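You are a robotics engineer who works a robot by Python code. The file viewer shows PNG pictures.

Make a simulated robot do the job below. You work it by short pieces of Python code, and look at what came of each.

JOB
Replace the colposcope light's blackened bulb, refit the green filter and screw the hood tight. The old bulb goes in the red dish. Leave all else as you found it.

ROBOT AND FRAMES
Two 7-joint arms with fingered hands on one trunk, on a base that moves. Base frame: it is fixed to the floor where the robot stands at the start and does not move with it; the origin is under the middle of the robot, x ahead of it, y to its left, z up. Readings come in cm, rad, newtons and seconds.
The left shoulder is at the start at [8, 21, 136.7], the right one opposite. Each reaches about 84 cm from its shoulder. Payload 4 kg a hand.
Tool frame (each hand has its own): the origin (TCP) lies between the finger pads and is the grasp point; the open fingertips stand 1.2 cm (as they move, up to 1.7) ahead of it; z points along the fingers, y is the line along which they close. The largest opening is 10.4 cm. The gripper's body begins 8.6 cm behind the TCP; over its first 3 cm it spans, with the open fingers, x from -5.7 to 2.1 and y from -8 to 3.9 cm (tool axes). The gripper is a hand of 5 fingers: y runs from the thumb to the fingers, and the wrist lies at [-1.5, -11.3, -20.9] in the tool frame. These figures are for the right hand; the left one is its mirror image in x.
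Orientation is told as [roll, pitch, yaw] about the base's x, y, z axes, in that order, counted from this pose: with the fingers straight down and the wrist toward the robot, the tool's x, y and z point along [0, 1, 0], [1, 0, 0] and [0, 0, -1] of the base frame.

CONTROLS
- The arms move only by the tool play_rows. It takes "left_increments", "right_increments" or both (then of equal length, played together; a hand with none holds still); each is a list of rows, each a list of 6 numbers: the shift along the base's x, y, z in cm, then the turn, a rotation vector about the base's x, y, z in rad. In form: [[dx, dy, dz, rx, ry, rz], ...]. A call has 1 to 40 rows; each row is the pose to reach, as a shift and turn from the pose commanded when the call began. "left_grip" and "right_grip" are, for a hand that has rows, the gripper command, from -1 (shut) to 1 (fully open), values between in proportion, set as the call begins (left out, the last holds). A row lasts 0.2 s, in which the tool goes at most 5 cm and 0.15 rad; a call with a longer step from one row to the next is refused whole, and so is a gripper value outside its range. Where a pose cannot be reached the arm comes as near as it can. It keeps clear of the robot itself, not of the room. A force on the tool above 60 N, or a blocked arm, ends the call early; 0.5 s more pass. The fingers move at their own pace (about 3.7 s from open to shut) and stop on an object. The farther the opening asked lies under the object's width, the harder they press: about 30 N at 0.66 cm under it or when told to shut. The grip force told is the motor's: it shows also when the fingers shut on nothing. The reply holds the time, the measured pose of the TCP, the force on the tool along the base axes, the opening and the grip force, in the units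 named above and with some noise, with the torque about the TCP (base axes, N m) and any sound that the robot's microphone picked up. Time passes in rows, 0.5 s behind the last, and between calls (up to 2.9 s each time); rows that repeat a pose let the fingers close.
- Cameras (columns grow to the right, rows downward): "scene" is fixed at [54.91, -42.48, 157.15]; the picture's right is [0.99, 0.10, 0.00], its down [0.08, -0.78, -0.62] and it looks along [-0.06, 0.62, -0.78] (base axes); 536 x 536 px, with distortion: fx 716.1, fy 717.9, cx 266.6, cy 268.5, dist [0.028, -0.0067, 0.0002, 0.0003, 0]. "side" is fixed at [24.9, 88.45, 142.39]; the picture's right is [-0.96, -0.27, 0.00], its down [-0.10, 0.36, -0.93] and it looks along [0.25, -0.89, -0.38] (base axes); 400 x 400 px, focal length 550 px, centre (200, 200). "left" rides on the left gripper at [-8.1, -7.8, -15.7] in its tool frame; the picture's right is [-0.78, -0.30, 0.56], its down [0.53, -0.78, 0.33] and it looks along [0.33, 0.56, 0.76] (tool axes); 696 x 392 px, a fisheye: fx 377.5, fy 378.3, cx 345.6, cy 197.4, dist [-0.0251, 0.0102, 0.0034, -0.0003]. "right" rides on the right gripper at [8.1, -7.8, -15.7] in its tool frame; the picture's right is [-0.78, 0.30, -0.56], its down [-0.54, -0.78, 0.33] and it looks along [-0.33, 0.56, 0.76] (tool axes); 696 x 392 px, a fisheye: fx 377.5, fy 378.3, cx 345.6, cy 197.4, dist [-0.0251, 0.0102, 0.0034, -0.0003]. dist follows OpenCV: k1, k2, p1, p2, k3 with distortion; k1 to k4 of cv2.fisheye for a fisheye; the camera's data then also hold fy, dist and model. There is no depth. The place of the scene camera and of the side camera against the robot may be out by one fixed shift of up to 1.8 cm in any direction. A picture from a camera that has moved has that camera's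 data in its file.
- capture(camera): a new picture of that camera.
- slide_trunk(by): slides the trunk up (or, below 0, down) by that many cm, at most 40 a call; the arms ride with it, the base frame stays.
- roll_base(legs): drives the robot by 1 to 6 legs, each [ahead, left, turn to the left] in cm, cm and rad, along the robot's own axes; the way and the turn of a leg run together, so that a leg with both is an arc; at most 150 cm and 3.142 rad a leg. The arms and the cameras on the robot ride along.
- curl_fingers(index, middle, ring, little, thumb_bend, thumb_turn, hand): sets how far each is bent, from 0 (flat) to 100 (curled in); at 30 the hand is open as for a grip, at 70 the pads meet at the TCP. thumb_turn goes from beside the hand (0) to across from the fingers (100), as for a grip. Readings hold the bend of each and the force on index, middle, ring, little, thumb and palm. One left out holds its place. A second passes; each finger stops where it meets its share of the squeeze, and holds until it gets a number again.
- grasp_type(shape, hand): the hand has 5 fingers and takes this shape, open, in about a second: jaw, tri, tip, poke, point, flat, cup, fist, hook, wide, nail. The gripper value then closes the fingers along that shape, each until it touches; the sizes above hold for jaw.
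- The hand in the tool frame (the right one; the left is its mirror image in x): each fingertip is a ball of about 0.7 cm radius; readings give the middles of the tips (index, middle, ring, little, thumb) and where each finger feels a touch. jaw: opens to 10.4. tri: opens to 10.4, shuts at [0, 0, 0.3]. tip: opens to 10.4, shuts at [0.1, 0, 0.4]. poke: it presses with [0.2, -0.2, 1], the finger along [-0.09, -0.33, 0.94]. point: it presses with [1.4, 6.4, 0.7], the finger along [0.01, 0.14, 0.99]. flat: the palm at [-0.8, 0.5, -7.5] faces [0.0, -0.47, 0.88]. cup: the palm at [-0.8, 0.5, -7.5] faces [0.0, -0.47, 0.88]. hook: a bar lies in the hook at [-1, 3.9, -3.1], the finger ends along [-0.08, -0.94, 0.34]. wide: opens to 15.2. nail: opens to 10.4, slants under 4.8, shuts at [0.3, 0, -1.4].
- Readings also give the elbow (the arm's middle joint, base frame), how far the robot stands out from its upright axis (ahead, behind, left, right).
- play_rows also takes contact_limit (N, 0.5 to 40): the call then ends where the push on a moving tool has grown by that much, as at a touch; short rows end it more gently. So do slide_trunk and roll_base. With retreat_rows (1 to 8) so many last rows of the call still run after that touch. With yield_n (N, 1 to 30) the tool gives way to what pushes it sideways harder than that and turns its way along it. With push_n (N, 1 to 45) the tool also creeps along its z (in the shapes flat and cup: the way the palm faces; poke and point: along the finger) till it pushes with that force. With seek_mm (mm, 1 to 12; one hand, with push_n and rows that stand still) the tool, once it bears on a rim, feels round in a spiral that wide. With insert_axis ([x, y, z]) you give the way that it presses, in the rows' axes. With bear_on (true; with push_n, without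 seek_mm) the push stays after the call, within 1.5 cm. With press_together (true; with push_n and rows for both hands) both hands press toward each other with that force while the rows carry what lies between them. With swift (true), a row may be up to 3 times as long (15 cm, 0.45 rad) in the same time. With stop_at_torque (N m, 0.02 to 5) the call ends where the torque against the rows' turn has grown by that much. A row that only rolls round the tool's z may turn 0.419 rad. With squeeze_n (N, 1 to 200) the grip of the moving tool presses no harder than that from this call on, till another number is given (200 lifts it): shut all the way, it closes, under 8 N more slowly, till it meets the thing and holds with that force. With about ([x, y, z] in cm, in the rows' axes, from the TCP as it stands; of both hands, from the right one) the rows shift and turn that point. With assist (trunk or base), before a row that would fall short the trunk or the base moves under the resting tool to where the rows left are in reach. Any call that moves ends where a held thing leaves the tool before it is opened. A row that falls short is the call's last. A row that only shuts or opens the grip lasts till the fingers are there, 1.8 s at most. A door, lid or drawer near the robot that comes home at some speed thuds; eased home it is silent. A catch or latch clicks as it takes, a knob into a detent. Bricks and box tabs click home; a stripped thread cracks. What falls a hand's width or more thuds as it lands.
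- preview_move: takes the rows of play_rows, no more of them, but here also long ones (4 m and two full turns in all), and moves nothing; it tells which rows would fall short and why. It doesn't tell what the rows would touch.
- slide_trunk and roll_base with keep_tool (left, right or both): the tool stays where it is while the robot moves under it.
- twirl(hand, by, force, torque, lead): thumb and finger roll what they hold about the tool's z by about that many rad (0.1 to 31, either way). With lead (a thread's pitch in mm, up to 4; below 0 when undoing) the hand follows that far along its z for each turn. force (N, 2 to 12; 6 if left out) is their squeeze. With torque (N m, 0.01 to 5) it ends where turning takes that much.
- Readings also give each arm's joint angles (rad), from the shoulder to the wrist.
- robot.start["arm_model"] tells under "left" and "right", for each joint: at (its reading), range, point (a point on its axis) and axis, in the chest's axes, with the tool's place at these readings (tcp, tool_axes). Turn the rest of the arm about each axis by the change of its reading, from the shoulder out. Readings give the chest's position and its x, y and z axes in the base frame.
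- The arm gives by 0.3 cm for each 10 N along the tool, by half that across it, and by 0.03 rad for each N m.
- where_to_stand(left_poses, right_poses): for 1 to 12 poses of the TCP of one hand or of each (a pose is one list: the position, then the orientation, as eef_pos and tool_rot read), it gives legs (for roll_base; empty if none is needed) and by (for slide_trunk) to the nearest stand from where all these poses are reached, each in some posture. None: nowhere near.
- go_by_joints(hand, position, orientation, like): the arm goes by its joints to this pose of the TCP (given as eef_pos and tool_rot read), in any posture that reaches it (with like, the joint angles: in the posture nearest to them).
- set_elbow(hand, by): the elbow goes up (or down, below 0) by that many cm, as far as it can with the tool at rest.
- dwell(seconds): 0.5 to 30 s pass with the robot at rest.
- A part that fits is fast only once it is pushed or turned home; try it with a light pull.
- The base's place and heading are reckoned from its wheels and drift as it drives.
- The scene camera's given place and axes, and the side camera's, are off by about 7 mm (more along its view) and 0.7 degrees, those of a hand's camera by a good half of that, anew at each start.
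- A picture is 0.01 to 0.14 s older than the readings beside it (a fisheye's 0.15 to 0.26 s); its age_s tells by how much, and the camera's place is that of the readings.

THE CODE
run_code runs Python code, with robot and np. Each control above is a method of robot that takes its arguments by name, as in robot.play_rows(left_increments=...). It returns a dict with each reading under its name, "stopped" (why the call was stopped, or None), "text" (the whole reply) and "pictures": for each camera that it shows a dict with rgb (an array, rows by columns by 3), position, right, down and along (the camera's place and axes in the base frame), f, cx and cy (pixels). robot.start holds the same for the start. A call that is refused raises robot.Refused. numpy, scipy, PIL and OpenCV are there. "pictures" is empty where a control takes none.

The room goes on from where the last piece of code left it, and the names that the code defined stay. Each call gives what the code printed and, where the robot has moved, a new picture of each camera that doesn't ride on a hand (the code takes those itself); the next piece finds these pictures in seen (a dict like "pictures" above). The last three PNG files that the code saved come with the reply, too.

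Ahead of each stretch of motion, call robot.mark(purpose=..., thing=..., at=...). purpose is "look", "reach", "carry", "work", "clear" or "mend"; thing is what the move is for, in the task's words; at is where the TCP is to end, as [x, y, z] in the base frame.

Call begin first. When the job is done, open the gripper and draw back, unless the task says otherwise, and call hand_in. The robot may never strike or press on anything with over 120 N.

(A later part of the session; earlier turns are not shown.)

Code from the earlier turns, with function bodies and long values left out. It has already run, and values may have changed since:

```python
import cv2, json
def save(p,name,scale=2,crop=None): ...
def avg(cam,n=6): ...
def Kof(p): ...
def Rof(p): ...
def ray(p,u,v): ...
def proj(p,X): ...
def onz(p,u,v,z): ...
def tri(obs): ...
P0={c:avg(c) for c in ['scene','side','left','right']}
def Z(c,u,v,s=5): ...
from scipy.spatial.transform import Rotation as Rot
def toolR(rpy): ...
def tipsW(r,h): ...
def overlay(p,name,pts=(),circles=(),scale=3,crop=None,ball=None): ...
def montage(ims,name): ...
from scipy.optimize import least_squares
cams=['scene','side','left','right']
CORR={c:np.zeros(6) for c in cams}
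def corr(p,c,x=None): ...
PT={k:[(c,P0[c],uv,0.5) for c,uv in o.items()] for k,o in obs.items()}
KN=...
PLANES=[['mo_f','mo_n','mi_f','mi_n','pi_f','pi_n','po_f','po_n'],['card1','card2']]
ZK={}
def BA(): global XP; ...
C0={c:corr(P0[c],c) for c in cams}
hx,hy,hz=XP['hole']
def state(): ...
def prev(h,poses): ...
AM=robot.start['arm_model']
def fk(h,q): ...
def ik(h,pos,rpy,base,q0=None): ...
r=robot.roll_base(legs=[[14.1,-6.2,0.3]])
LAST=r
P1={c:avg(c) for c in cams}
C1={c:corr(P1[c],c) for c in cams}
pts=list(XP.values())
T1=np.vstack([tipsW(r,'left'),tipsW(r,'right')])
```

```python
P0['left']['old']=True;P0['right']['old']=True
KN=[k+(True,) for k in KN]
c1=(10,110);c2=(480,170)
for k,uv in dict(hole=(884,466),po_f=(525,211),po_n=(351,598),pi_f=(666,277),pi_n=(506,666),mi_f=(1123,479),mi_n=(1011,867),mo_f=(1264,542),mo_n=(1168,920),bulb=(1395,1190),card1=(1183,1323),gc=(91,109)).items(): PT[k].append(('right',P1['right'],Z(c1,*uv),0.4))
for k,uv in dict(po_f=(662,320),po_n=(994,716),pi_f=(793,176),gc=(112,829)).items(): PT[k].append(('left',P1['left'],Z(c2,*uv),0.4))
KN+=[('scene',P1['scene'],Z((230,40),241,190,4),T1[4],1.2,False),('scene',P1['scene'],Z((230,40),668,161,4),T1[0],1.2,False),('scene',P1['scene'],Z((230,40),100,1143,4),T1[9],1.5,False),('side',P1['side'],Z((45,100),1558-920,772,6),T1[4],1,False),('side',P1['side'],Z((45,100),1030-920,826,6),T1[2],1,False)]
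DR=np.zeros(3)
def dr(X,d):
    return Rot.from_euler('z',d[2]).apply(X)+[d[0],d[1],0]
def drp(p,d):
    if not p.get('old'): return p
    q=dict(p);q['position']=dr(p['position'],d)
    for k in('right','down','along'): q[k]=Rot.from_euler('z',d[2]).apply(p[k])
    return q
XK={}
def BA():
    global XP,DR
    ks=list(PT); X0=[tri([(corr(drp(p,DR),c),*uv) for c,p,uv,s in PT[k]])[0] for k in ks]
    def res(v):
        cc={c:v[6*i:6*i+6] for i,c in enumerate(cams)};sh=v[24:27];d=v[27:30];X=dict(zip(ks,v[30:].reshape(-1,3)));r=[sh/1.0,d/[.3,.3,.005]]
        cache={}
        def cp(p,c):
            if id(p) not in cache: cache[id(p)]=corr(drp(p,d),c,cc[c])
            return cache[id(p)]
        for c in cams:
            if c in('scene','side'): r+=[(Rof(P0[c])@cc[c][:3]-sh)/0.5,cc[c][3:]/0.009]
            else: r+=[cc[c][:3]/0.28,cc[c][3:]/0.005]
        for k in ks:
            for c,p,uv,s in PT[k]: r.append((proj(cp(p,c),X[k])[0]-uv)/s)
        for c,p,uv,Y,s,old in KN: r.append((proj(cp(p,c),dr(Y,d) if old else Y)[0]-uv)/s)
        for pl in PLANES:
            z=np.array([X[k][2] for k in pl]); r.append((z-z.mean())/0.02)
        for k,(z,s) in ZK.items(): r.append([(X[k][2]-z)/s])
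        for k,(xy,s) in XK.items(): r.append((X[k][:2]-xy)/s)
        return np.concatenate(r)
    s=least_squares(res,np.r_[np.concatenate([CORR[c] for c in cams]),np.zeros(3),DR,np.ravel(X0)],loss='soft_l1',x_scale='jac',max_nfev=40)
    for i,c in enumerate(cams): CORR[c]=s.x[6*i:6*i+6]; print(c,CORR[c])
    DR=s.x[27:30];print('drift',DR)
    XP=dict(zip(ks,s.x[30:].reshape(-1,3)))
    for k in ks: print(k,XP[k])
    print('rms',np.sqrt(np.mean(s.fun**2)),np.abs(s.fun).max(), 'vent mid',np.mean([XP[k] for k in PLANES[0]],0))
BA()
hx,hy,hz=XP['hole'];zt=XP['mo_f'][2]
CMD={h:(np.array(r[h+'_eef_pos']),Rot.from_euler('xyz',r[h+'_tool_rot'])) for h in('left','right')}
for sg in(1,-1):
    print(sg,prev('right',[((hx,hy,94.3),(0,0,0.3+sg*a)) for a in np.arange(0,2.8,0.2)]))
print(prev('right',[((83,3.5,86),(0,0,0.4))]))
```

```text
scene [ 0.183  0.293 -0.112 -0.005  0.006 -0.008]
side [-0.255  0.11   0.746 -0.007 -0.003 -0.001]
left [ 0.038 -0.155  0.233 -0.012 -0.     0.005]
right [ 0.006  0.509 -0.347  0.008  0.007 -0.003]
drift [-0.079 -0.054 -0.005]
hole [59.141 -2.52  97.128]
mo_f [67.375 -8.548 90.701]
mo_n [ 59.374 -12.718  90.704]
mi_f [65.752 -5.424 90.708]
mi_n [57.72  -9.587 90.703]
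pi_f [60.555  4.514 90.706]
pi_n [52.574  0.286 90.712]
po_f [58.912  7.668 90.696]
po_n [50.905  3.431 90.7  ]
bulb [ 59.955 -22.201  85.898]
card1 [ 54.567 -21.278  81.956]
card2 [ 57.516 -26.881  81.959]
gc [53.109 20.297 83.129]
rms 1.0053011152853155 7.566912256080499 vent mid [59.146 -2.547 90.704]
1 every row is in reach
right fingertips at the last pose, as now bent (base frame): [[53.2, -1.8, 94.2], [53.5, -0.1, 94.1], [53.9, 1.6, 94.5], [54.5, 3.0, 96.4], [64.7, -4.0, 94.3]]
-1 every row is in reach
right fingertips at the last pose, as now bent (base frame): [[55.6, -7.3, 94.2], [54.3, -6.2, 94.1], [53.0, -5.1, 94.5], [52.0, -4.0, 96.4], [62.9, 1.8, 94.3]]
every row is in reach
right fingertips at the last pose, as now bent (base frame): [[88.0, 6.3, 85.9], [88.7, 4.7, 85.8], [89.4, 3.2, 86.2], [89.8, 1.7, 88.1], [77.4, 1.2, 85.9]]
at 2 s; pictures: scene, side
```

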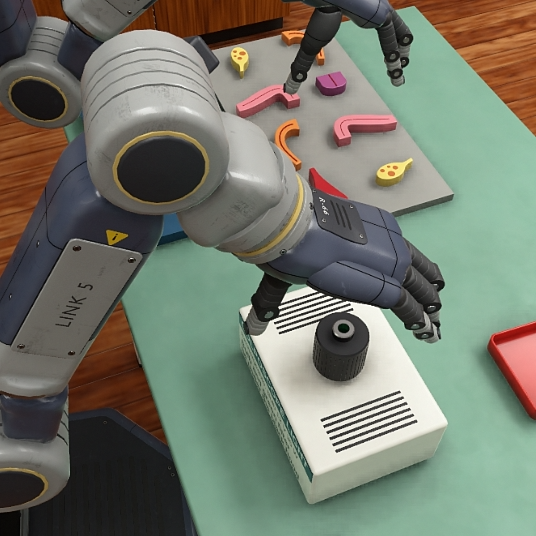

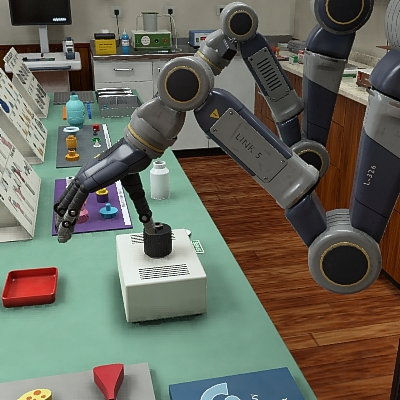

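```python
from scipy.spatial.transform import Slerp
hx,hy=59.14,-2.53
def show(r,hs=('right',)):
    print('t',r['time'],'stopped:',r['stopped'])
    for h in hs: print(' ',h,'pos',r[h+'_eef_pos'],'rot',r[h+'_tool_rot'],'F',r[h+'_wrist_force'],'T',r[h+'_ft_torque'],'open',r[h+'_opening'],'gf',r[h+'_grasp_force'],'ff',r[h+'_finger forces'])
    known=set(k for k in robot.start)
    for l in r['text'].split('\n'):
        if l.split(':')[0] not in known: print('  >',l)
def E(e): return e if isinstance(e,Rot) else (Rot.from_euler('z',e) if np.isscalar(e) else Rot.from_euler('xyz',e))
def dense(h,wps,smooth=1.5):
    ps=[CMD[h][0]]+[np.array(w[0],float) for w in wps];rs=[CMD[h][1]]+[E(w[1]) for w in wps]
    Pp=[ps[0]];Rr=[rs[0]]
    for i in range(len(wps)):
        rv=(rs[i+1]*rs[i].inv()).as_rotvec()
        for s in np.linspace(0,1,61)[1:]:
            Pp.append(ps[i]+(ps[i+1]-ps[i])*s);Rr.append(Rot.from_rotvec(rv*s)*rs[i])
    return np.array(Pp),Rr
def plan(h,wps,v,w,n=None):
    Pp,Rr=dense(h,wps)
    c=np.r_[0,np.cumsum([max(np.linalg.norm(Pp[i+1]-Pp[i])/v,(Rr[i+1]*Rr[i].inv()).magnitude()/w,1e-6) for i in range(len(Rr)-1)])]
    if n is None: return max(1,int(np.ceil(c[-1]*1.25)))
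    u=np.arange(1,n+1)/n; s=(u-0.25*np.sin(2*np.pi*u)/(2*np.pi))*c[-1]; s=np.clip(s,0,c[-1])
    sl=Slerp(c,Rot.concatenate(Rr));p0,r0=CMD[h]
    return [[float(x) for x in np.r_[np.array([np.interp(t,c,Pp[:,k]) for k in range(3)])-p0,(sl(t)*r0.inv()).as_rotvec()]] for t in s]
def sync(r,h): CMD[h]=(np.array(r[h+'_eef_pos'],float),Rot.from_euler('xyz',r[h+'_tool_rot']))
def G(op): return float(np.clip(op/10.4*2-1,-1,1))
def move(left=None,right=None,v=4.5,w=0.145,nmin=1,hold=0,preview=False,**kw):
    global LAST
    W={h:x for h,x in(('left',left),('right',right)) if x}
    n=max([nmin]+[plan(h,x,v,w) for h,x in W.items()])
    a={}
    for h,x in W.items():
        rows=plan(h,x,v,w,n);a[h+'_increments']=rows+[rows[-1]]*hold
    if preview: print(n,robot.preview_move(**a)['text']);return
    r=robot.play_rows(**a,**kw);LAST=r
    for h,x in W.items():
        if r['stopped'] or 'push_n' in kw or 'yield_n' in kw: sync(r,h)
        else: CMD[h]=(np.array(x[-1][0],float),E(x[-1][1]))
    show(r,tuple(W));return r
CMD['right']=(CMD['right'][0],E(0.291));CMD['left']=(CMD['left'][0],E(0.291))
robot.mark(purpose='reach',thing='hood',at=[hx,hy,94.2])
r=robot.grasp_type(shape='tri',hand='right');print(r['right_fingertips'],r['right_bend'])
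move(right=[((hx,hy,100),-1.1)],preview=True)
r=move(right=[((hx,hy,100),-1.1)],right_grip=G(7.6))
print(r['right_fingertips'],r['right_joint angles'],r['chest position'],r['left_eef_pos'])
P2={c:avg(c) for c in cams};C2={c:corr(P2[c],c) for c in cams}
overlay(C2['right'],'a.png',list(XP.values()),circles=[((hx,hy,96.1),2.7)],scale=2)
```

```text
[[0.74, 5.78, 0.3], [-0.95, 5.89, 0.42], [-2.49, -0.68, -5.2], [-3.59, -0.93, -5.5], [-0.01, -5.84, 0.13]] [31.0, 30.0, 93.0, 92.0, 30.0, 97.0]
12 every row is in reach
right fingertips at the last pose, as now bent (base frame): [[62.4, -7.4, 99.9], [60.9, -8.2, 99.8], [56.5, -3.1, 105.4], [55.4, -3.4, 105.7], [56.3, 2.7, 100.0]]
t 6.5 stopped: None
  right pos [59.09, -2.72, 100.24] rot [0.001, -0.001, -1.098] F [-0.1, 0.6, 0.1] T [0.03, 0.0, 0.0] open 7.7 gf 0.2 ff [0.1, 0.0, 0.0, 0.1, 0.0, 0.0]
  > right joints allow a turn about the tool's z of: [1.92, -2.967]
[[0.95, 4.47, 0.39], [-0.77, 4.47, 0.39], [-2.52, -0.69, -5.43], [-3.72, -0.82, -6.26], [-0.06, -4.58, 0.33]] [-0.918, 0.428, 0.443, 1.553, -0.895, -2.014, 1.543] [15.14, -3.81, 136.62] [57.07, 22.79, 107.92]
at 7 s; pictures: scene, side, a.png
```

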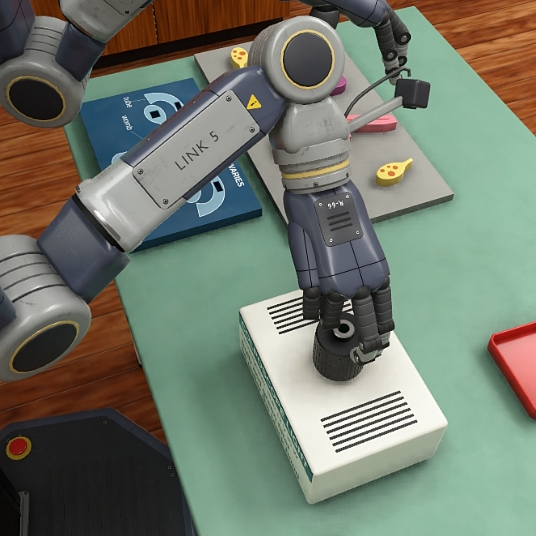

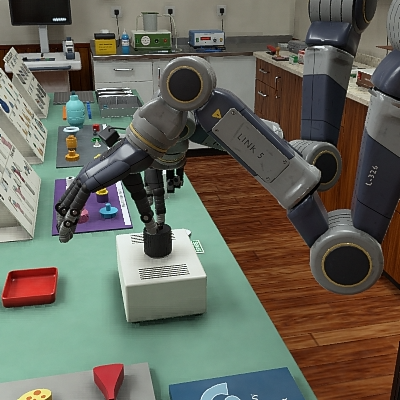

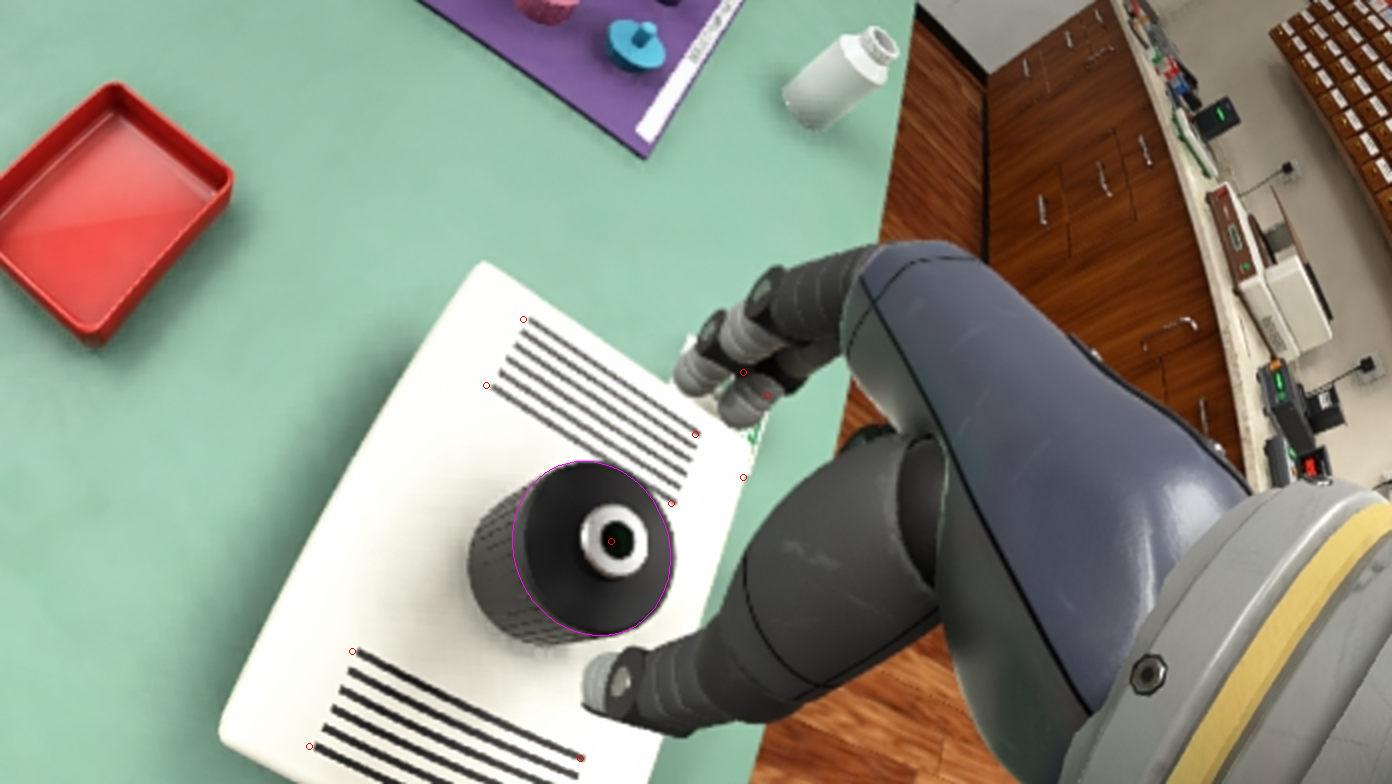

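```python
for k,uv in dict(hole=(617,540),po_f=(315,745),pi_f=(357,650),pi_n=(584,758),mi_f=(491,386),mi_n=(675,503),mo_f=(528,319),mo_n=(700,434)).items(): PT[k].append(('right',P2['right'],Z((0,0),*uv,2),0.6))
PT['d1']=[('right',P2['right'],Z((0,0),114,82,2),1),('right',P1['right'],Z((0,0),598,196,2),1),('left',P1['left'],Z((0,0),1113,24,2),1)]
PT['d2']=[('right',P2['right'],Z((0,0),234,176,2),1),('right',P1['right'],Z((0,0),565,281,2),1),('left',P1['left'],Z((0,0),1217,93,2),1)]
PT['d3']=[('right',P2['right'],Z((0,0),90,337,2),1),('right',P1['right'],Z((0,0),441,213,2),1),('left',P1['left'],Z((0,0),1118,197,2),1)]
BA()
print(P2['right']['position'],robot.capture(camera='right')['right_eef_pos'] if 'right_eef_pos' in robot.capture(camera='right') else None)
```

```text
scene [ 0.26   0.35  -0.055 -0.003  0.004 -0.005]
side [-0.518  0.311  0.826 -0.004  0.    -0.001]
left [ 0.019 -0.082  0.152 -0.009  0.002  0.007]
right [-0.015  0.491 -0.455  0.005  0.008 -0.002]
drift [-0.061 -0.027 -0.004]
hole [59.045 -2.573 97.23 ]
mo_f [67.242 -8.616 90.812]
mo_n [ 59.247 -12.769  90.818]
mi_f [65.615 -5.486 90.817]
mi_n [57.604 -9.626 90.814]
pi_f [60.471  4.443 90.814]
pi_n [52.478  0.259 90.82 ]
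po_f [58.833  7.595 90.803]
po_n [50.825  3.396 90.81 ]
bulb [ 59.782 -22.225  86.073]
card1 [ 54.401 -21.293  82.152]
card2 [ 57.324 -26.885  82.155]
gc [53.084 20.221 83.203]
d1 [91.156  1.145 83.537]
d2 [82.346 -2.778 83.793]
d3 [77.431  6.914 84.166]
rms 0.9832179418708593 8.137280822182603 vent mid [59.039 -2.6   90.814]
[ 62.63   7.9  116.01] None
at 7 s; pictures: none, as the robot has not moved
```

```python
hx,hy=59.05,-2.58
r=move(right=[((hx,hy,94.5),-1.1)],v=2.5,contact_limit=6)
if not r['stopped']:
    r=move(right=[((hx,hy,94.5),-1.1)],right_grip=-1,squeeze_n=30)
    print(r['right_fingertips'],r['right_joint angles'])
P3={c:avg(c,3) for c in cams}
save(P3['right'],'a.png')
```

```text
t 9.2 stopped: None
  right pos [58.82, -2.63, 94.64] rot [0.0, -0.001, -1.098] F [-0.6, 0.6, -0.3] T [0.0, -0.03, 0.03] open 7.7 gf 0.0 ff [0.0, 0.0, 0.0, 0.0, 0.0, 0.0]
  > right joints allow a turn about the tool's z of: [1.92, -3.316]
t 11.3 stopped: None
  right pos [58.8, -2.68, 94.63] rot [0.0, -0.001, -1.098] F [-2.3, -0.1, -0.1] T [0.05, 0.04, -0.11] open 4.04 gf 30.1 ff [14.1, 13.8, 0.1, 0.1, 27.9, 0.0]
  > left_mean force: [0.16, 0.01, -0.08]
  > right_mean force: [0.02, -0.37, -0.08]
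  > right_touch: [[0.91, 2.49, 0.4], [-0.67, 2.45, 0.36], -, -, [0.09, -2.74, 0.26]]
  > right joints allow a turn about the tool's z of: [1.92, -3.316]
[[0.97, 2.92, 0.37], [-0.86, 2.79, 0.44], [-2.48, -0.76, -6.12], [-3.55, -0.77, -6.61], [0.02, -3.22, 0.29]] [-0.932, 0.361, 0.463, 1.438, -0.819, -1.892, 1.682]
at 11 s; pictures: scene, side, a.png
```

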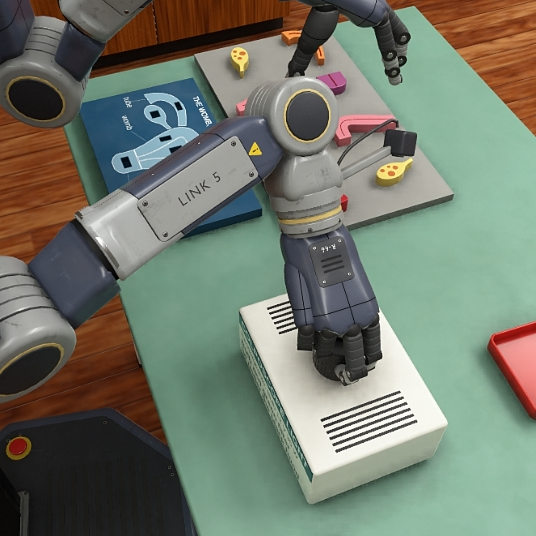

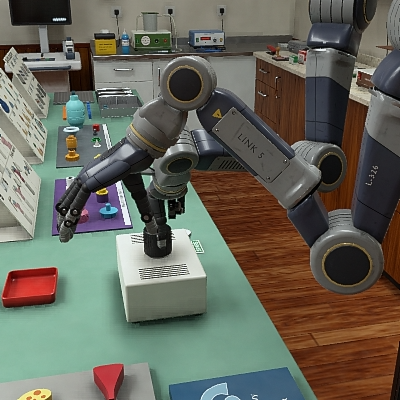

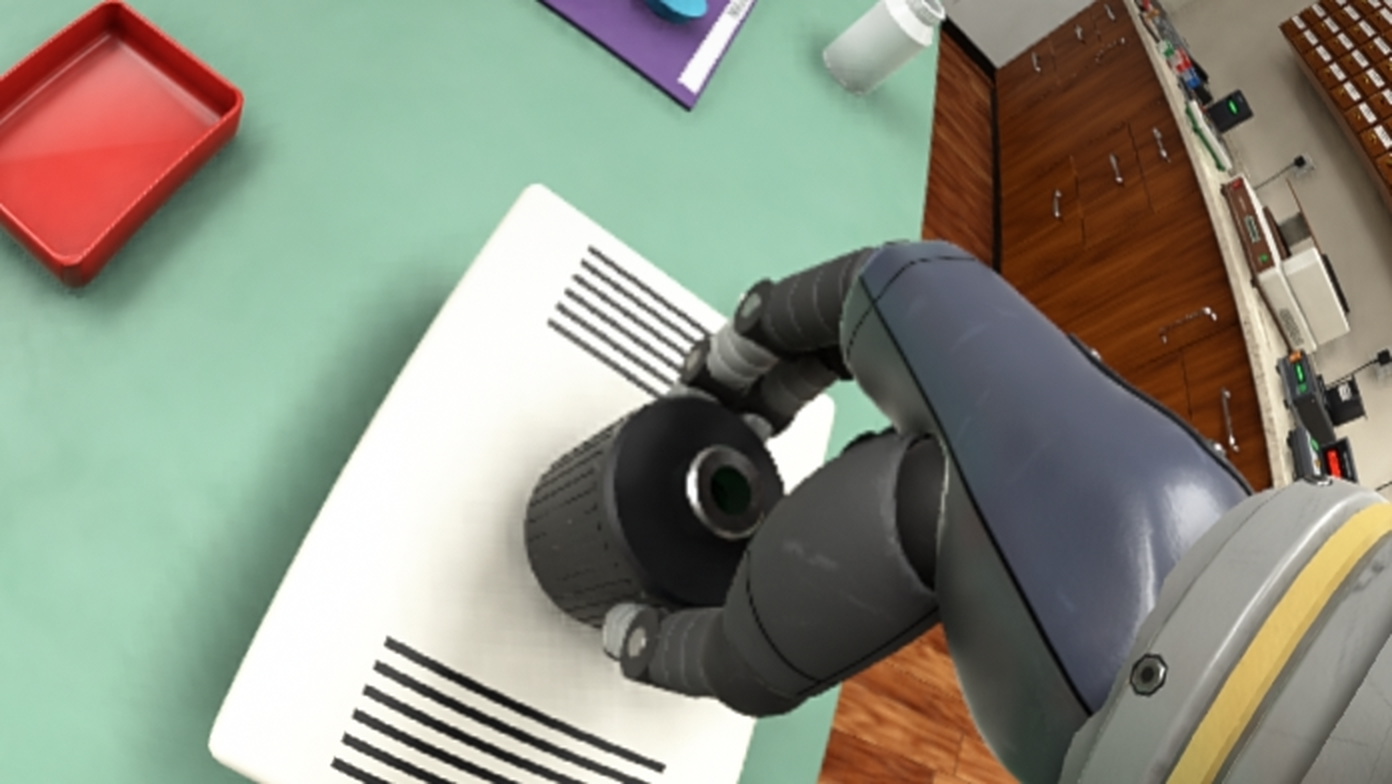

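```python
CMD['right']=(np.array([58.83,-2.65,94.63]),E(-1.1))
hx,hy=59.02,-2.55
def turn(h,ang,dz=0,step=0.14,axis=None,hold=0,**kw):
    global LAST
    n=int(np.ceil(abs(ang)/step));p0,r0=CMD[h]
    c=np.zeros(3) if axis is None else np.r_[np.array(axis)-p0[:2],0]
    rows=[]
    for i in range(1,n+1):
        a=ang*i/n;d=c-E(a).apply(c);rows.append([float(d[0]),float(d[1]),dz*i/n,0,0,a])
    r=robot.play_rows(**{h+'_increments':rows+[rows[-1]]*hold},**kw);LAST=r
    if r['stopped'] or 'push_n' in kw or 'yield_n' in kw:
        CMD[h]=(np.array(r[h+'_eef_pos'],float),E(r[h+'_tool_rot'][2]))
    else: CMD[h]=(p0+rows[-1][:3],E(ang)*r0)
    show(r,(h,));return r
def boxshift():
    a=avg('scene',2)['rgb'].mean(2).astype(np.float32);b=P0['scene']['rgb'].mean(2).astype(np.float32);out=[]
    for (u,v) in[(313,485),(440,430)]:
        w=cv2.createHanningWindow((48,48),cv2.CV_32F)
        out.append(np.round(cv2.phaseCorrelate(b[v-24:v+24,u-24:u+24].copy(),a[v-24:v+24,u-24:u+24].copy(),w)[0],2))
    print('box corner shift px',out)
robot.mark(purpose='work',thing='hood',at=[hx,hy,94.7])
r=turn('right',0.36,dz=0.02,step=0.06,axis=(hx,hy),stop_at_torque=1.3)
boxshift()
P4=avg('right',3)
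montage([overlay(P3['right'],None,scale=4,crop=(240,180,400,340)),overlay(P4,None,scale=4,crop=(240,180,400,340))],'a.png')
```

```text
t 12.8 stopped: None
  right pos [59.14, -2.88, 94.69] rot [-0.004, 0.0, -0.753] F [-1.7, -0.5, -0.6] T [0.03, 0.04, -0.14] open 3.82 gf 30.2 ff [14.0, 16.3, 0.0, 0.0, 29.0, 0.0]
  > right_touch: [[0.73, 2.49, 0.35], [-0.69, 2.29, 0.44], -, -, [0.29, -2.83, 0.29]]
  > right joints allow a turn about the tool's z of: [2.269, -2.967]
box corner shift px [array([-0.08, -0.05]), array([-0.02, -0.01])]
at 13 s; pictures: scene, side, a.png
```

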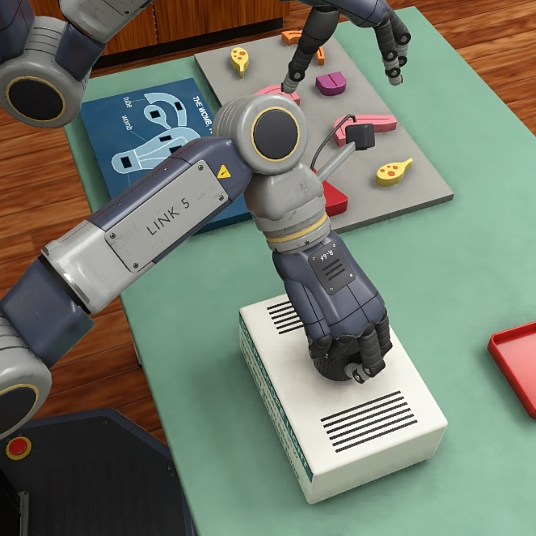

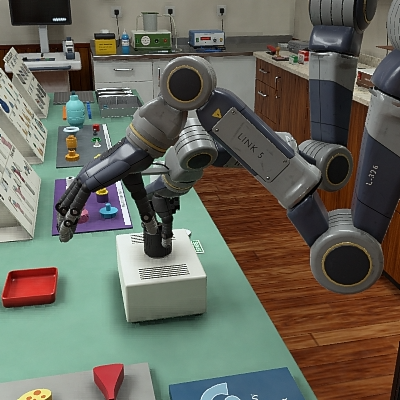

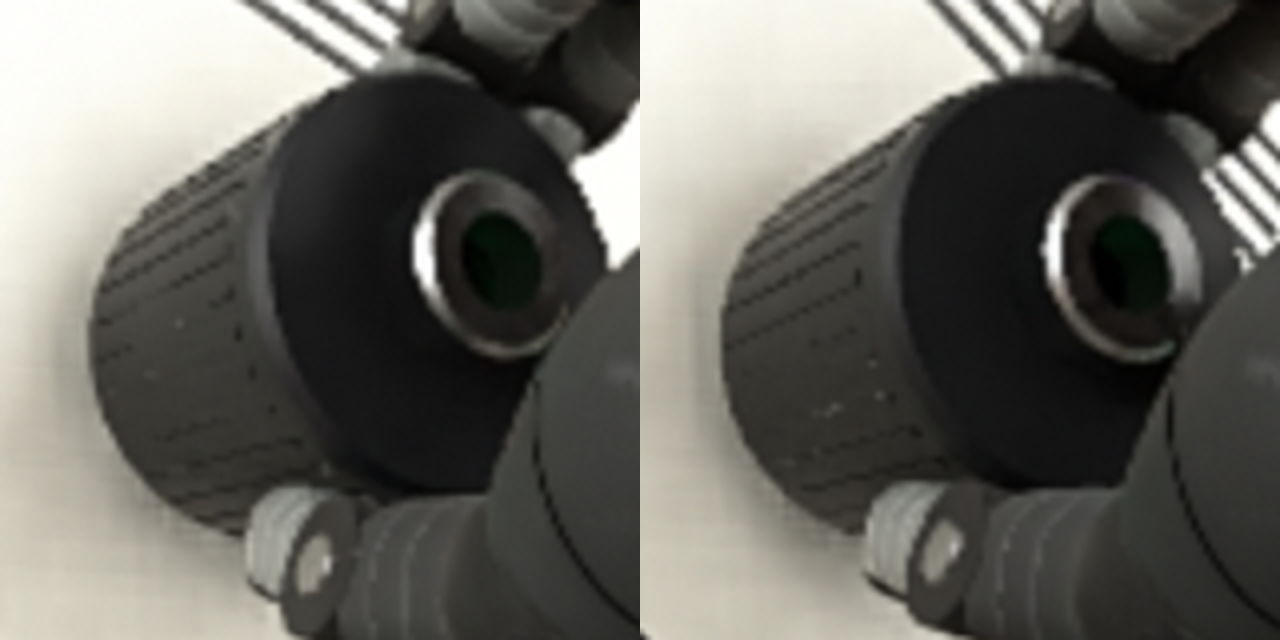

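```python
try:
    r=turn('right',2.84,dz=0.15,step=0.26,axis=(hx,hy),stop_at_torque=0.8)
except robot.Refused as e:
    print('refused',e)
print(r['right_joint angles'],r['chest position'],r['right_fingertips'],CMD['right'][0])
boxshift()
P4=avg('right',3)
overlay(corr(P4,'right'),'a.png',list(XP.values()),circles=[((hx,hy,96.2),2.7)],scale=2)
```

```text
t 15.6 stopped: None
  right pos [59.43, -2.24, 94.84] rot [-0.005, -0.005, 2.108] F [2.6, 4.5, -0.9] T [0.03, -0.06, -0.02] open 3.79 gf 30.2 ff [14.8, 15.6, 0.0, 0.0, 27.4, 0.1]
  > right_touch: [[0.84, 2.5, 0.46], [-0.68, 2.38, 0.39], -, -, [-0.05, -2.68, 0.35]]
  > right joints allow a turn about the tool's z of: [5.061, -0.175]
[-0.38, 0.447, 0.588, 1.361, 0.391, -1.963, -1.836] [15.32, -3.7, 136.67] [[1.01, 2.92, 0.48], [-0.89, 2.79, 0.4], [-2.52, -0.54, -6.58], [-3.65, -0.56, -7.09], [0.06, -3.12, 0.29]] [59.204 -2.439 94.8  ]
box corner shift px [array([-0.11, -0.06]), array([-0.22, -0.06])]
at 16 s; pictures: scene, side, a.png
```

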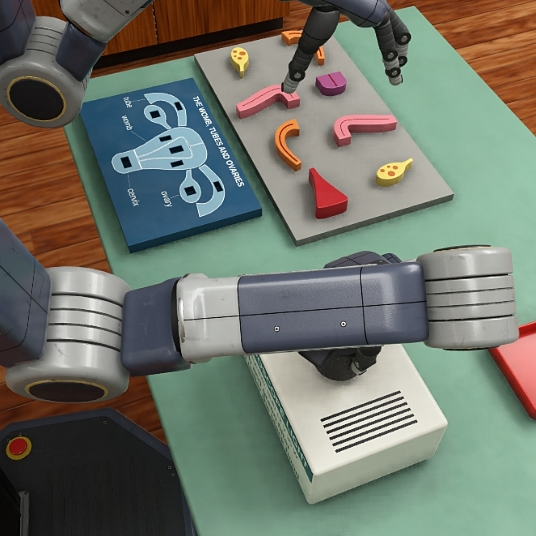

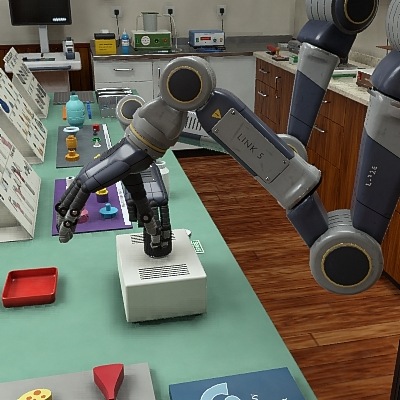

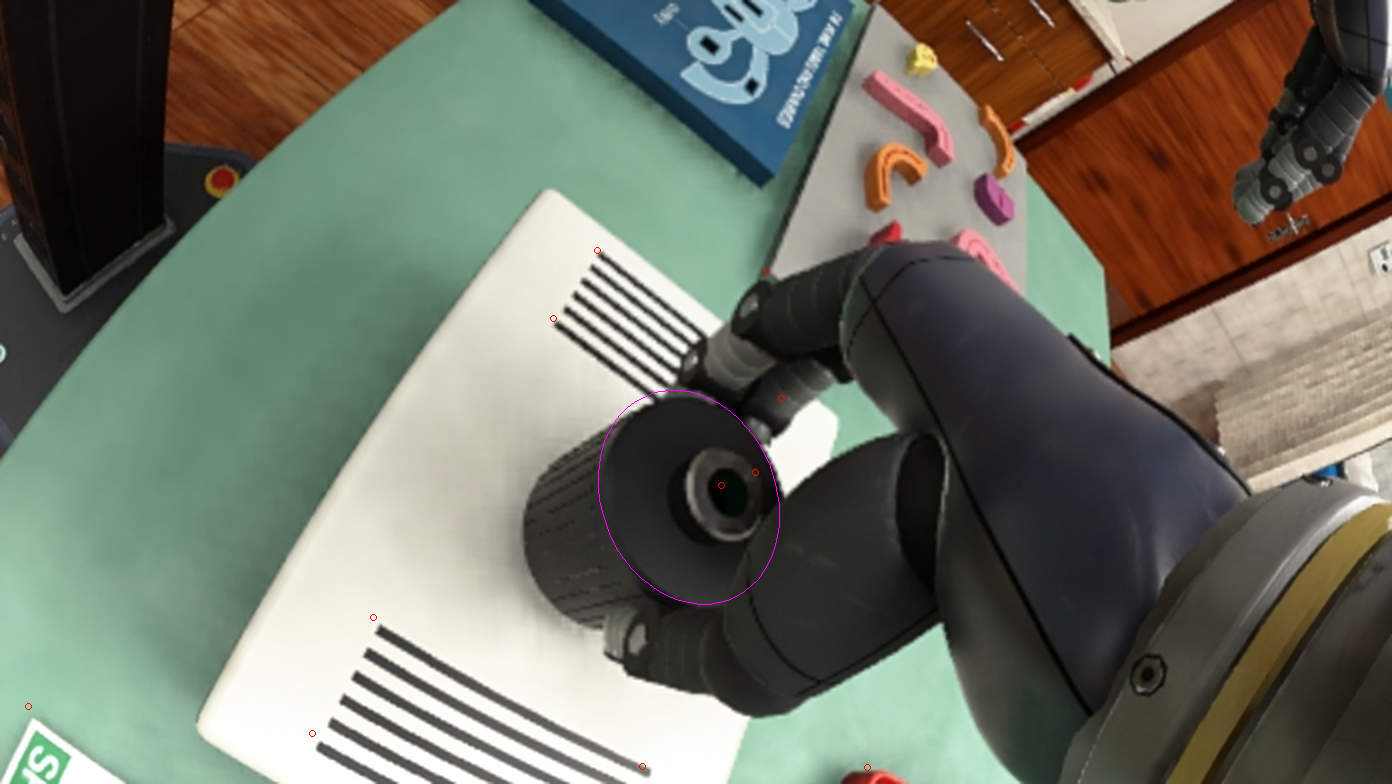

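```python
P5=P4
hx,hy=59.10,-2.48
p=CMD['right'][0]
r=move(right=[(p+[0.08,0.12,0.25],CMD['right'][1])],v=0.2,contact_limit=5)
```

```text
t 16.3 stopped: None
  right pos [59.44, -2.24, 94.86] rot [-0.002, -0.002, 2.107] F [0.8, 3.1, -5.2] T [0.01, -0.04, 0.04] open 3.79 gf 30.2 ff [15.6, 15.3, 0.0, 0.1, 27.5, 0.0]
  > right_touch: [[0.81, 2.46, 0.37], [-0.69, 2.36, 0.35], -, -, [0.15, -2.7, 0.31]]
  > right joints allow a turn about the tool's z of: [5.061, -0.175]
at 16 s; pictures: scene, side
```

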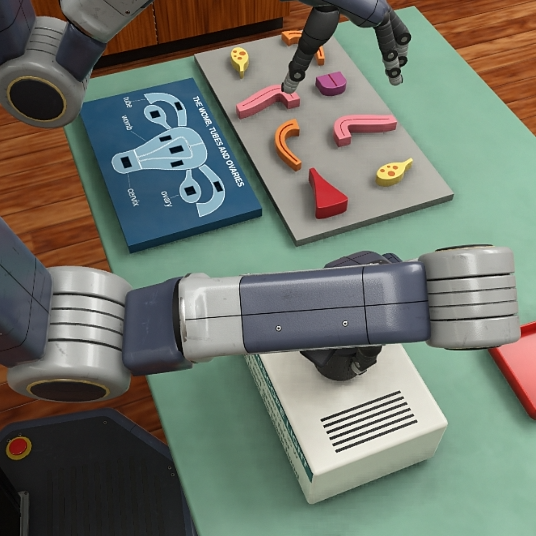

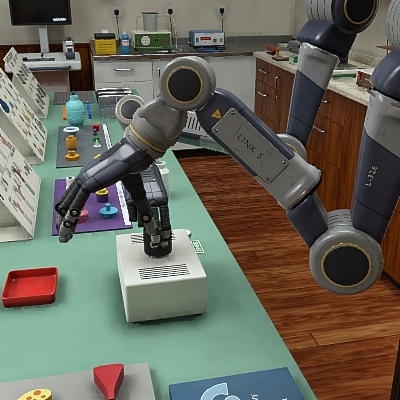

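```python
hx,hy=59.08,-2.46
def tcp_for(c,yaw,off): return np.array(c[:2])-(toolR([0,0,yaw])@np.r_[off,0])[:2]
def stroke(h,yaw1,z1,off,grip=None,step=0.3,axis=None,hold=0,pre=1,**kw):
    global LAST
    axis=(hx,hy) if axis is None else axis
    p0,r0=CMD[h];y0=r0.as_euler('xyz')[2];n=int(np.ceil(abs(yaw1-y0)/step))
    e0=p0[:2]-tcp_for(axis,y0,off);rows=[]
    if grip is not None: rows+=[[0.]*6]*pre;kw[h+'_grip']=grip
    for i in range(1,n+1):
        s=i/n;y=y0+(yaw1-y0)*s;xy=tcp_for(axis,y,off)+e0*(1-s)
        rows.append([float(x) for x in[*(xy-p0[:2]),(z1-p0[2])*s,0,0,y-y0]])
    r=robot.play_rows(**{h+'_increments':rows+[rows[-1]]*hold},**kw);LAST=r
    if r['stopped'] or 'push_n' in kw or 'yield_n' in kw: CMD[h]=(np.array(r[h+'_eef_pos'],float),E(r[h+'_tool_rot'][2]))
    else: CMD[h]=(p0+rows[-1][:3],E(yaw1-y0)*r0)
    show(r,(h,));return r
OFF=(0.12,-0.1)
robot.mark(purpose='work',thing='hood',at=[hx,hy,95.1])
r=stroke('right',-1.1,94.7,OFF,grip=G(6.8),step=0.36)
r=stroke('right',2.1,95.1,OFF,grip=-1,step=0.27,squeeze_n=25)
boxshift()
```

```text
t 21.1 stopped: None
  right pos [59.13, -2.44, 94.55] rot [-0.002, 0.002, -1.1] F [-0.5, 0.9, -0.5] T [-0.06, -0.02, -0.03] open 6.88 gf 0.1 ff [0.1, 0.1, 0.0, 0.1, 0.0, 0.0]
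  > right joints allow a turn about the tool's z of: [1.92, -3.316]
t 25.4 stopped: None
  right pos [59.24, -2.24, 94.8] rot [-0.01, -0.003, 2.102] F [-2.7, -1.1, -6.5] T [-0.04, -0.02, -0.02] open 3.99 gf 24.7 ff [11.9, 13.5, 0.0, 0.0, 24.2, 0.0]
  > right_touch: [[0.79, 2.47, 0.45], [-0.84, 2.45, 0.4], -, -, [0.12, -2.79, 0.33]]
  > right joints allow a turn about the tool's z of: [5.061, -0.175]
box corner shift px [array([-0.07, -0.06]), array([-0.14, -0.04])]
at 25 s; pictures: scene, side
```

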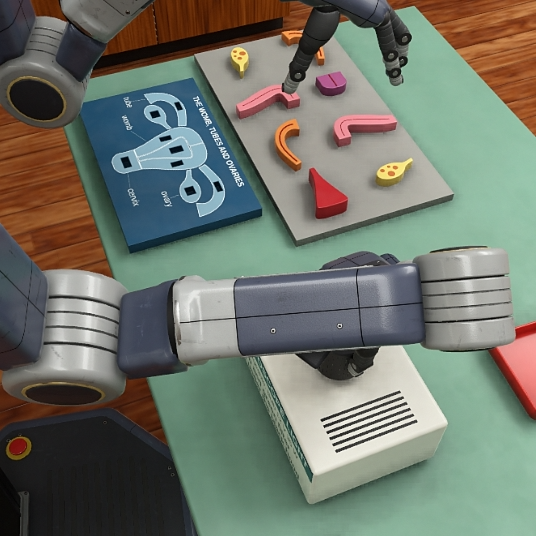

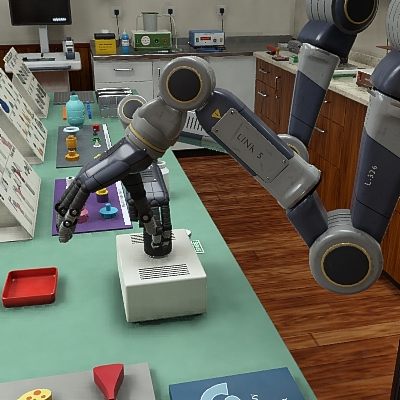

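```python
hx,hy=59.03,-2.53
r=stroke('right',-1.1,94.85,OFF,grip=G(6.8),step=0.36)
r=stroke('right',2.1,95.2,OFF,grip=-1,step=0.27,squeeze_n=25)
boxshift()
P6={c:avg(c,3) for c in('right','side')}
montage([overlay(P0['side'],None,scale=12,crop=(135,215,180,265)),overlay(P6['side'],None,scale=12,crop=(135,215,180,265))],'a.png')
```

```text
t 29.8 stopped: None
  right pos [59.09, -2.78, 94.86] rot [0.0, -0.004, -1.103] F [0.5, -0.7, -0.6] T [0.05, 0.0, 0.01] open 6.85 gf 0.1 ff [0.1, 0.0, 0.0, 0.0, 0.0, 0.0]
  > right joints allow a turn about the tool's z of: [1.92, -3.316]
t 33.9 stopped: None
  right pos [59.44, -2.33, 94.99] rot [0.0, -0.003, 2.098] F [0.6, 0.0, -5.0] T [-0.04, -0.04, -0.07] open 4.05 gf 25.2 ff [12.2, 11.7, 0.0, 0.1, 24.2, 0.0]
  > right_touch: [[0.83, 2.52, 0.48], [-0.74, 2.5, 0.39], -, -, [0.1, -2.66, 0.33]]
  > right joints allow a turn about the tool's z of: [5.061, -0.175]
box corner shift px [array([-0.08, -0.02]), array([-0.12, -0.01])]
at 34 s; pictures: scene, side, a.png
```

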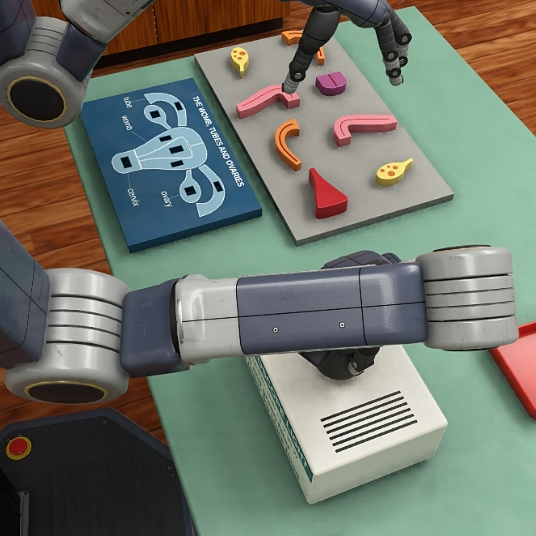

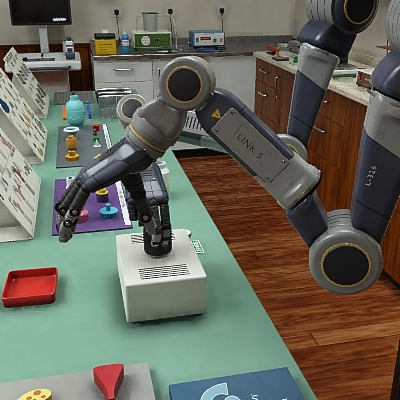

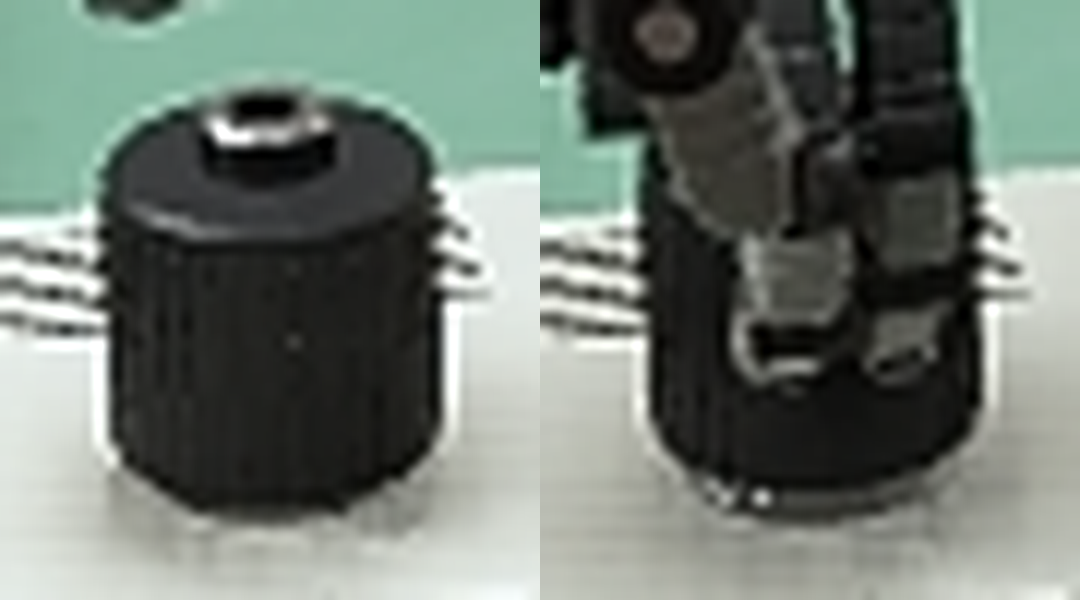

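```python
r=stroke('right',-1.1,95.0,OFF,grip=G(6.8),step=0.36)
r=stroke('right',2.1,95.35,OFF,grip=-1,step=0.27,squeeze_n=25)
boxshift()
```

```text
t 38.6 stopped: None
  right pos [59.03, -2.6, 95.16] rot [0.0, 0.0, -1.105] F [-1.2, 0.5, 0.5] T [-0.02, -0.02, 0.03] open 6.98 gf 0.0 ff [0.1, 0.0, 0.1, 0.0, 0.0, 0.1]
  > right joints allow a turn about the tool's z of: [1.92, -3.316]
t 42.7 stopped: None
  right pos [59.22, -2.28, 95.14] rot [0.0, 0.0, 2.104] F [-0.4, 0.7, -2.5] T [-0.02, 0.01, -0.01] open 3.98 gf 25.3 ff [12.2, 13.2, 0.0, 0.0, 24.5, 0.1]
  > right_touch: [[0.77, 2.52, 0.37], [-0.76, 2.43, 0.43], -, -, [-0.04, -2.72, 0.35]]
  > right joints allow a turn about the tool's z of: [5.061, -0.175]
box corner shift px [array([-0.12, -0.04]), array([-0.21, -0.15])]
at 43 s; pictures: scene, side
```

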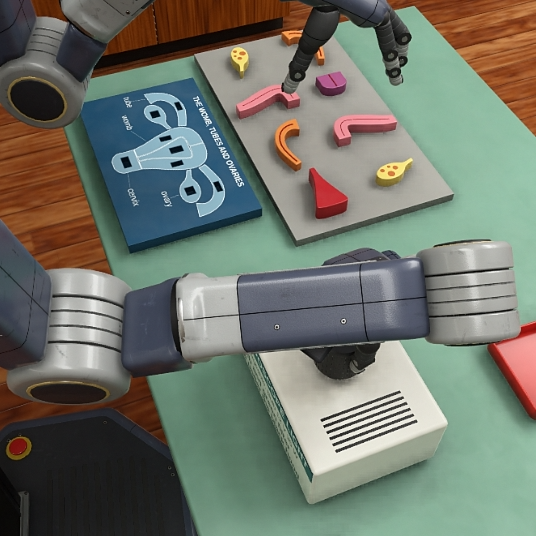

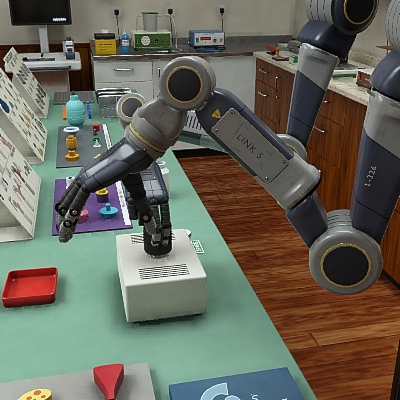

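```python
p=CMD['right'][0].copy();print(p)
robot.mark(purpose='work',thing='hood',at=[hx,hy,96.3])
r=move(right=[(p+[0,0,1.0],2.1)],v=0.15,contact_limit=3)
print(r['right_joint angles'],r['chest position'])
```

```text
[59.083 -2.383 95.35 ]
t 43.7 stopped: stopped in row 2 (right hand): the force on the tool changed by as much as was asked; the commanded pose now lies on the row's line, as far along as the tool got
  right pos [59.22, -2.28, 95.12] rot [0.001, -0.001, 2.098] F [0.6, -1.5, 0.4] T [-0.02, -0.03, -0.01] open 3.95 gf 24.7 ff [12.0, 12.5, 0.1, 0.0, 24.5, 0.0]
  > right_touch: [[0.8, 2.5, 0.45], [-0.69, 2.45, 0.4], -, -, [0.05, -2.78, 0.25]]
  > right joints allow a turn about the tool's z of: [5.061, -0.175]
  > stopped in row 2 (right hand): the force on the tool changed by as much as was asked; the commanded pose now lies on the row's line, as far along as the tool got
[-0.377, 0.447, 0.571, 1.377, 0.396, -1.972, -1.808] [15.34, -3.83, 136.69]
at 44 s; pictures: scene, side
```

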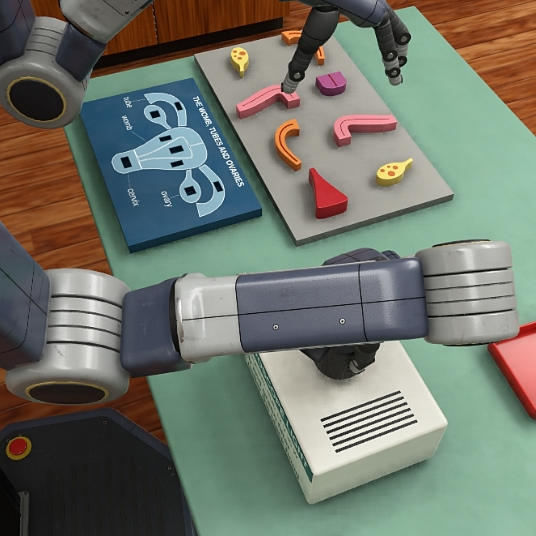

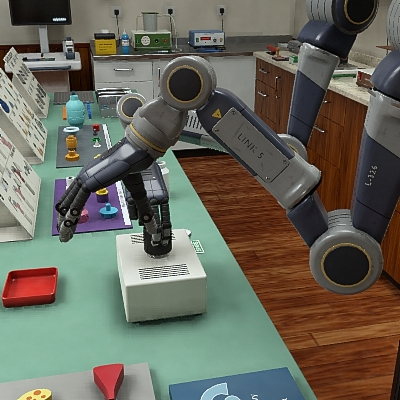

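```python
CMD['right']=(np.array([59.083,-2.383,95.17]),E(2.1))
r=stroke('right',-1.1,95.1,OFF,grip=G(6.8),step=0.36)
r=stroke('right',2.1,95.6,OFF,grip=-1,step=0.27,squeeze_n=25)
boxshift()
P6={c:avg(c,3) for c in('right','side')}
montage([overlay(P0['side'],None,scale=12,crop=(135,215,180,265)),overlay(P6['side'],None,scale=12,crop=(135,215,180,265))],'a.png')
```

```text
t 47.2 stopped: None
  right pos [59.0, -2.69, 95.1] rot [-0.003, -0.003, -1.098] F [0.1, -0.1, 0.4] T [0.0, 0.0, -0.03] open 7.09 gf 0.1 ff [0.0, 0.1, 0.0, 0.0, 0.0, 0.0]
  > right joints allow a turn about the tool's z of: [1.92, -3.316]
t 51.6 stopped: None
  right pos [59.28, -2.22, 95.37] rot [-0.006, -0.002, 2.102] F [1.4, 2.7, -9.7] T [0.02, 0.01, -0.02] open 3.92 gf 24.9 ff [12.6, 11.8, 0.0, 0.1, 22.8, 0.1]
  > right_touch: [[0.71, 2.52, 0.38], [-0.77, 2.3, 0.37], -, -, [0.05, -2.8, 0.29]]
  > right joints allow a turn about the tool's z of: [5.061, -2.094]
box corner shift px [array([-0.11, -0.06]), array([-0.12, -0.12])]
at 52 s; pictures: scene, side, a.png
```

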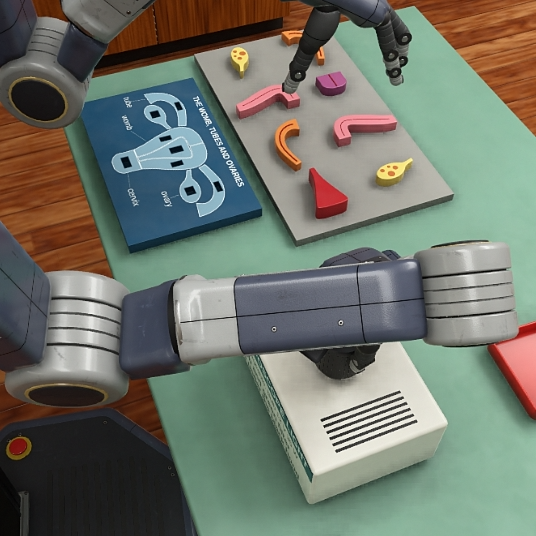

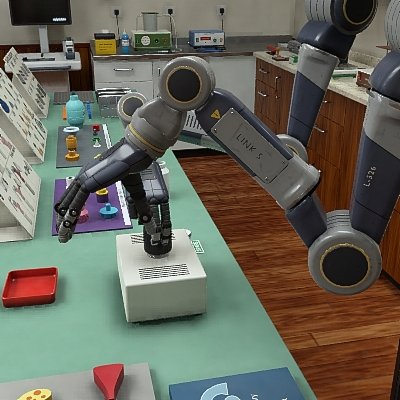

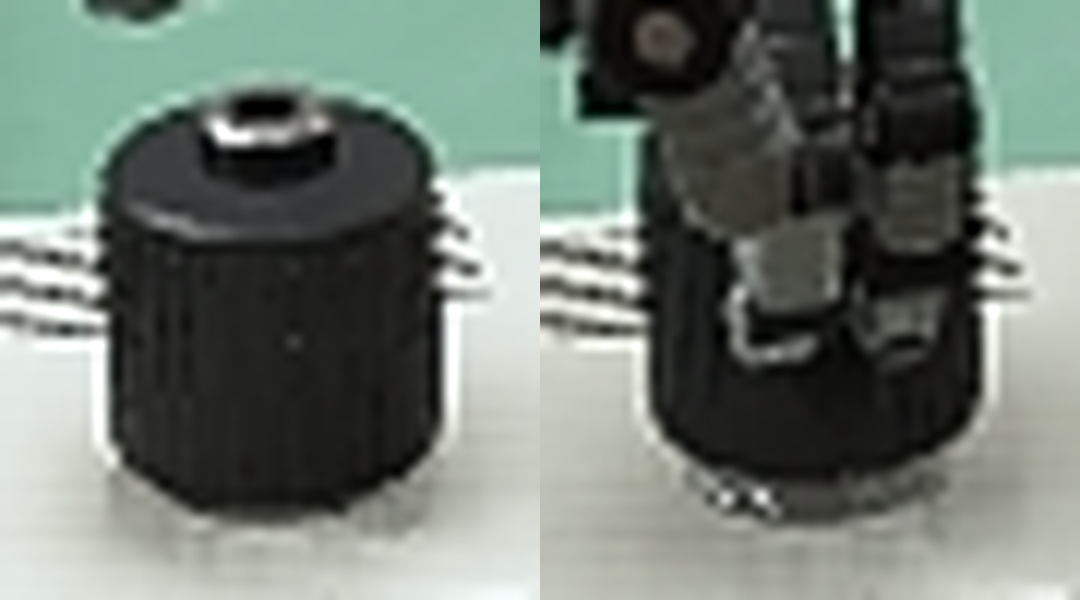

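```python
r=stroke('right',-1.1,95.25,OFF,grip=G(6.8),step=0.36)
r=stroke('right',2.1,95.68,OFF,grip=-1,step=0.27,squeeze_n=25)
boxshift()
P6={c:avg(c,3) for c in('right','side')}
montage([overlay(P0['side'],None,scale=12,crop=(135,215,180,265)),overlay(P6['side'],None,scale=12,crop=(135,215,180,265))],'a.png')
```

```text
t 56.0 stopped: None
  right pos [59.05, -2.65, 95.31] rot [0.002, 0.001, -1.098] F [0.4, -0.2, 0.3] T [0.0, -0.04, -0.01] open 6.93 gf 0.1 ff [0.1, 0.0, 0.0, 0.1, 0.1, 0.0]
  > right joints allow a turn about the tool's z of: [1.92, -3.316]
t 60.2 stopped: None
  right pos [59.02, -2.39, 95.85] rot [-0.003, 0.002, 2.104] F [-0.1, -1.1, -1.1] T [0.0, 0.01, 0.0] open 4.01 gf 25.4 ff [12.0, 12.9, 0.0, 0.0, 24.4, 0.0]
  > right_touch: [[0.84, 2.52, 0.37], [-0.68, 2.41, 0.41], -, -, [-0.09, -2.6, 0.36]]
  > right joints allow a turn about the tool's z of: [5.061, -2.094]
box corner shift px [array([-0.04, -0.07]), array([-0.17, -0.12])]
at 60 s; pictures: scene, side, a.png
```

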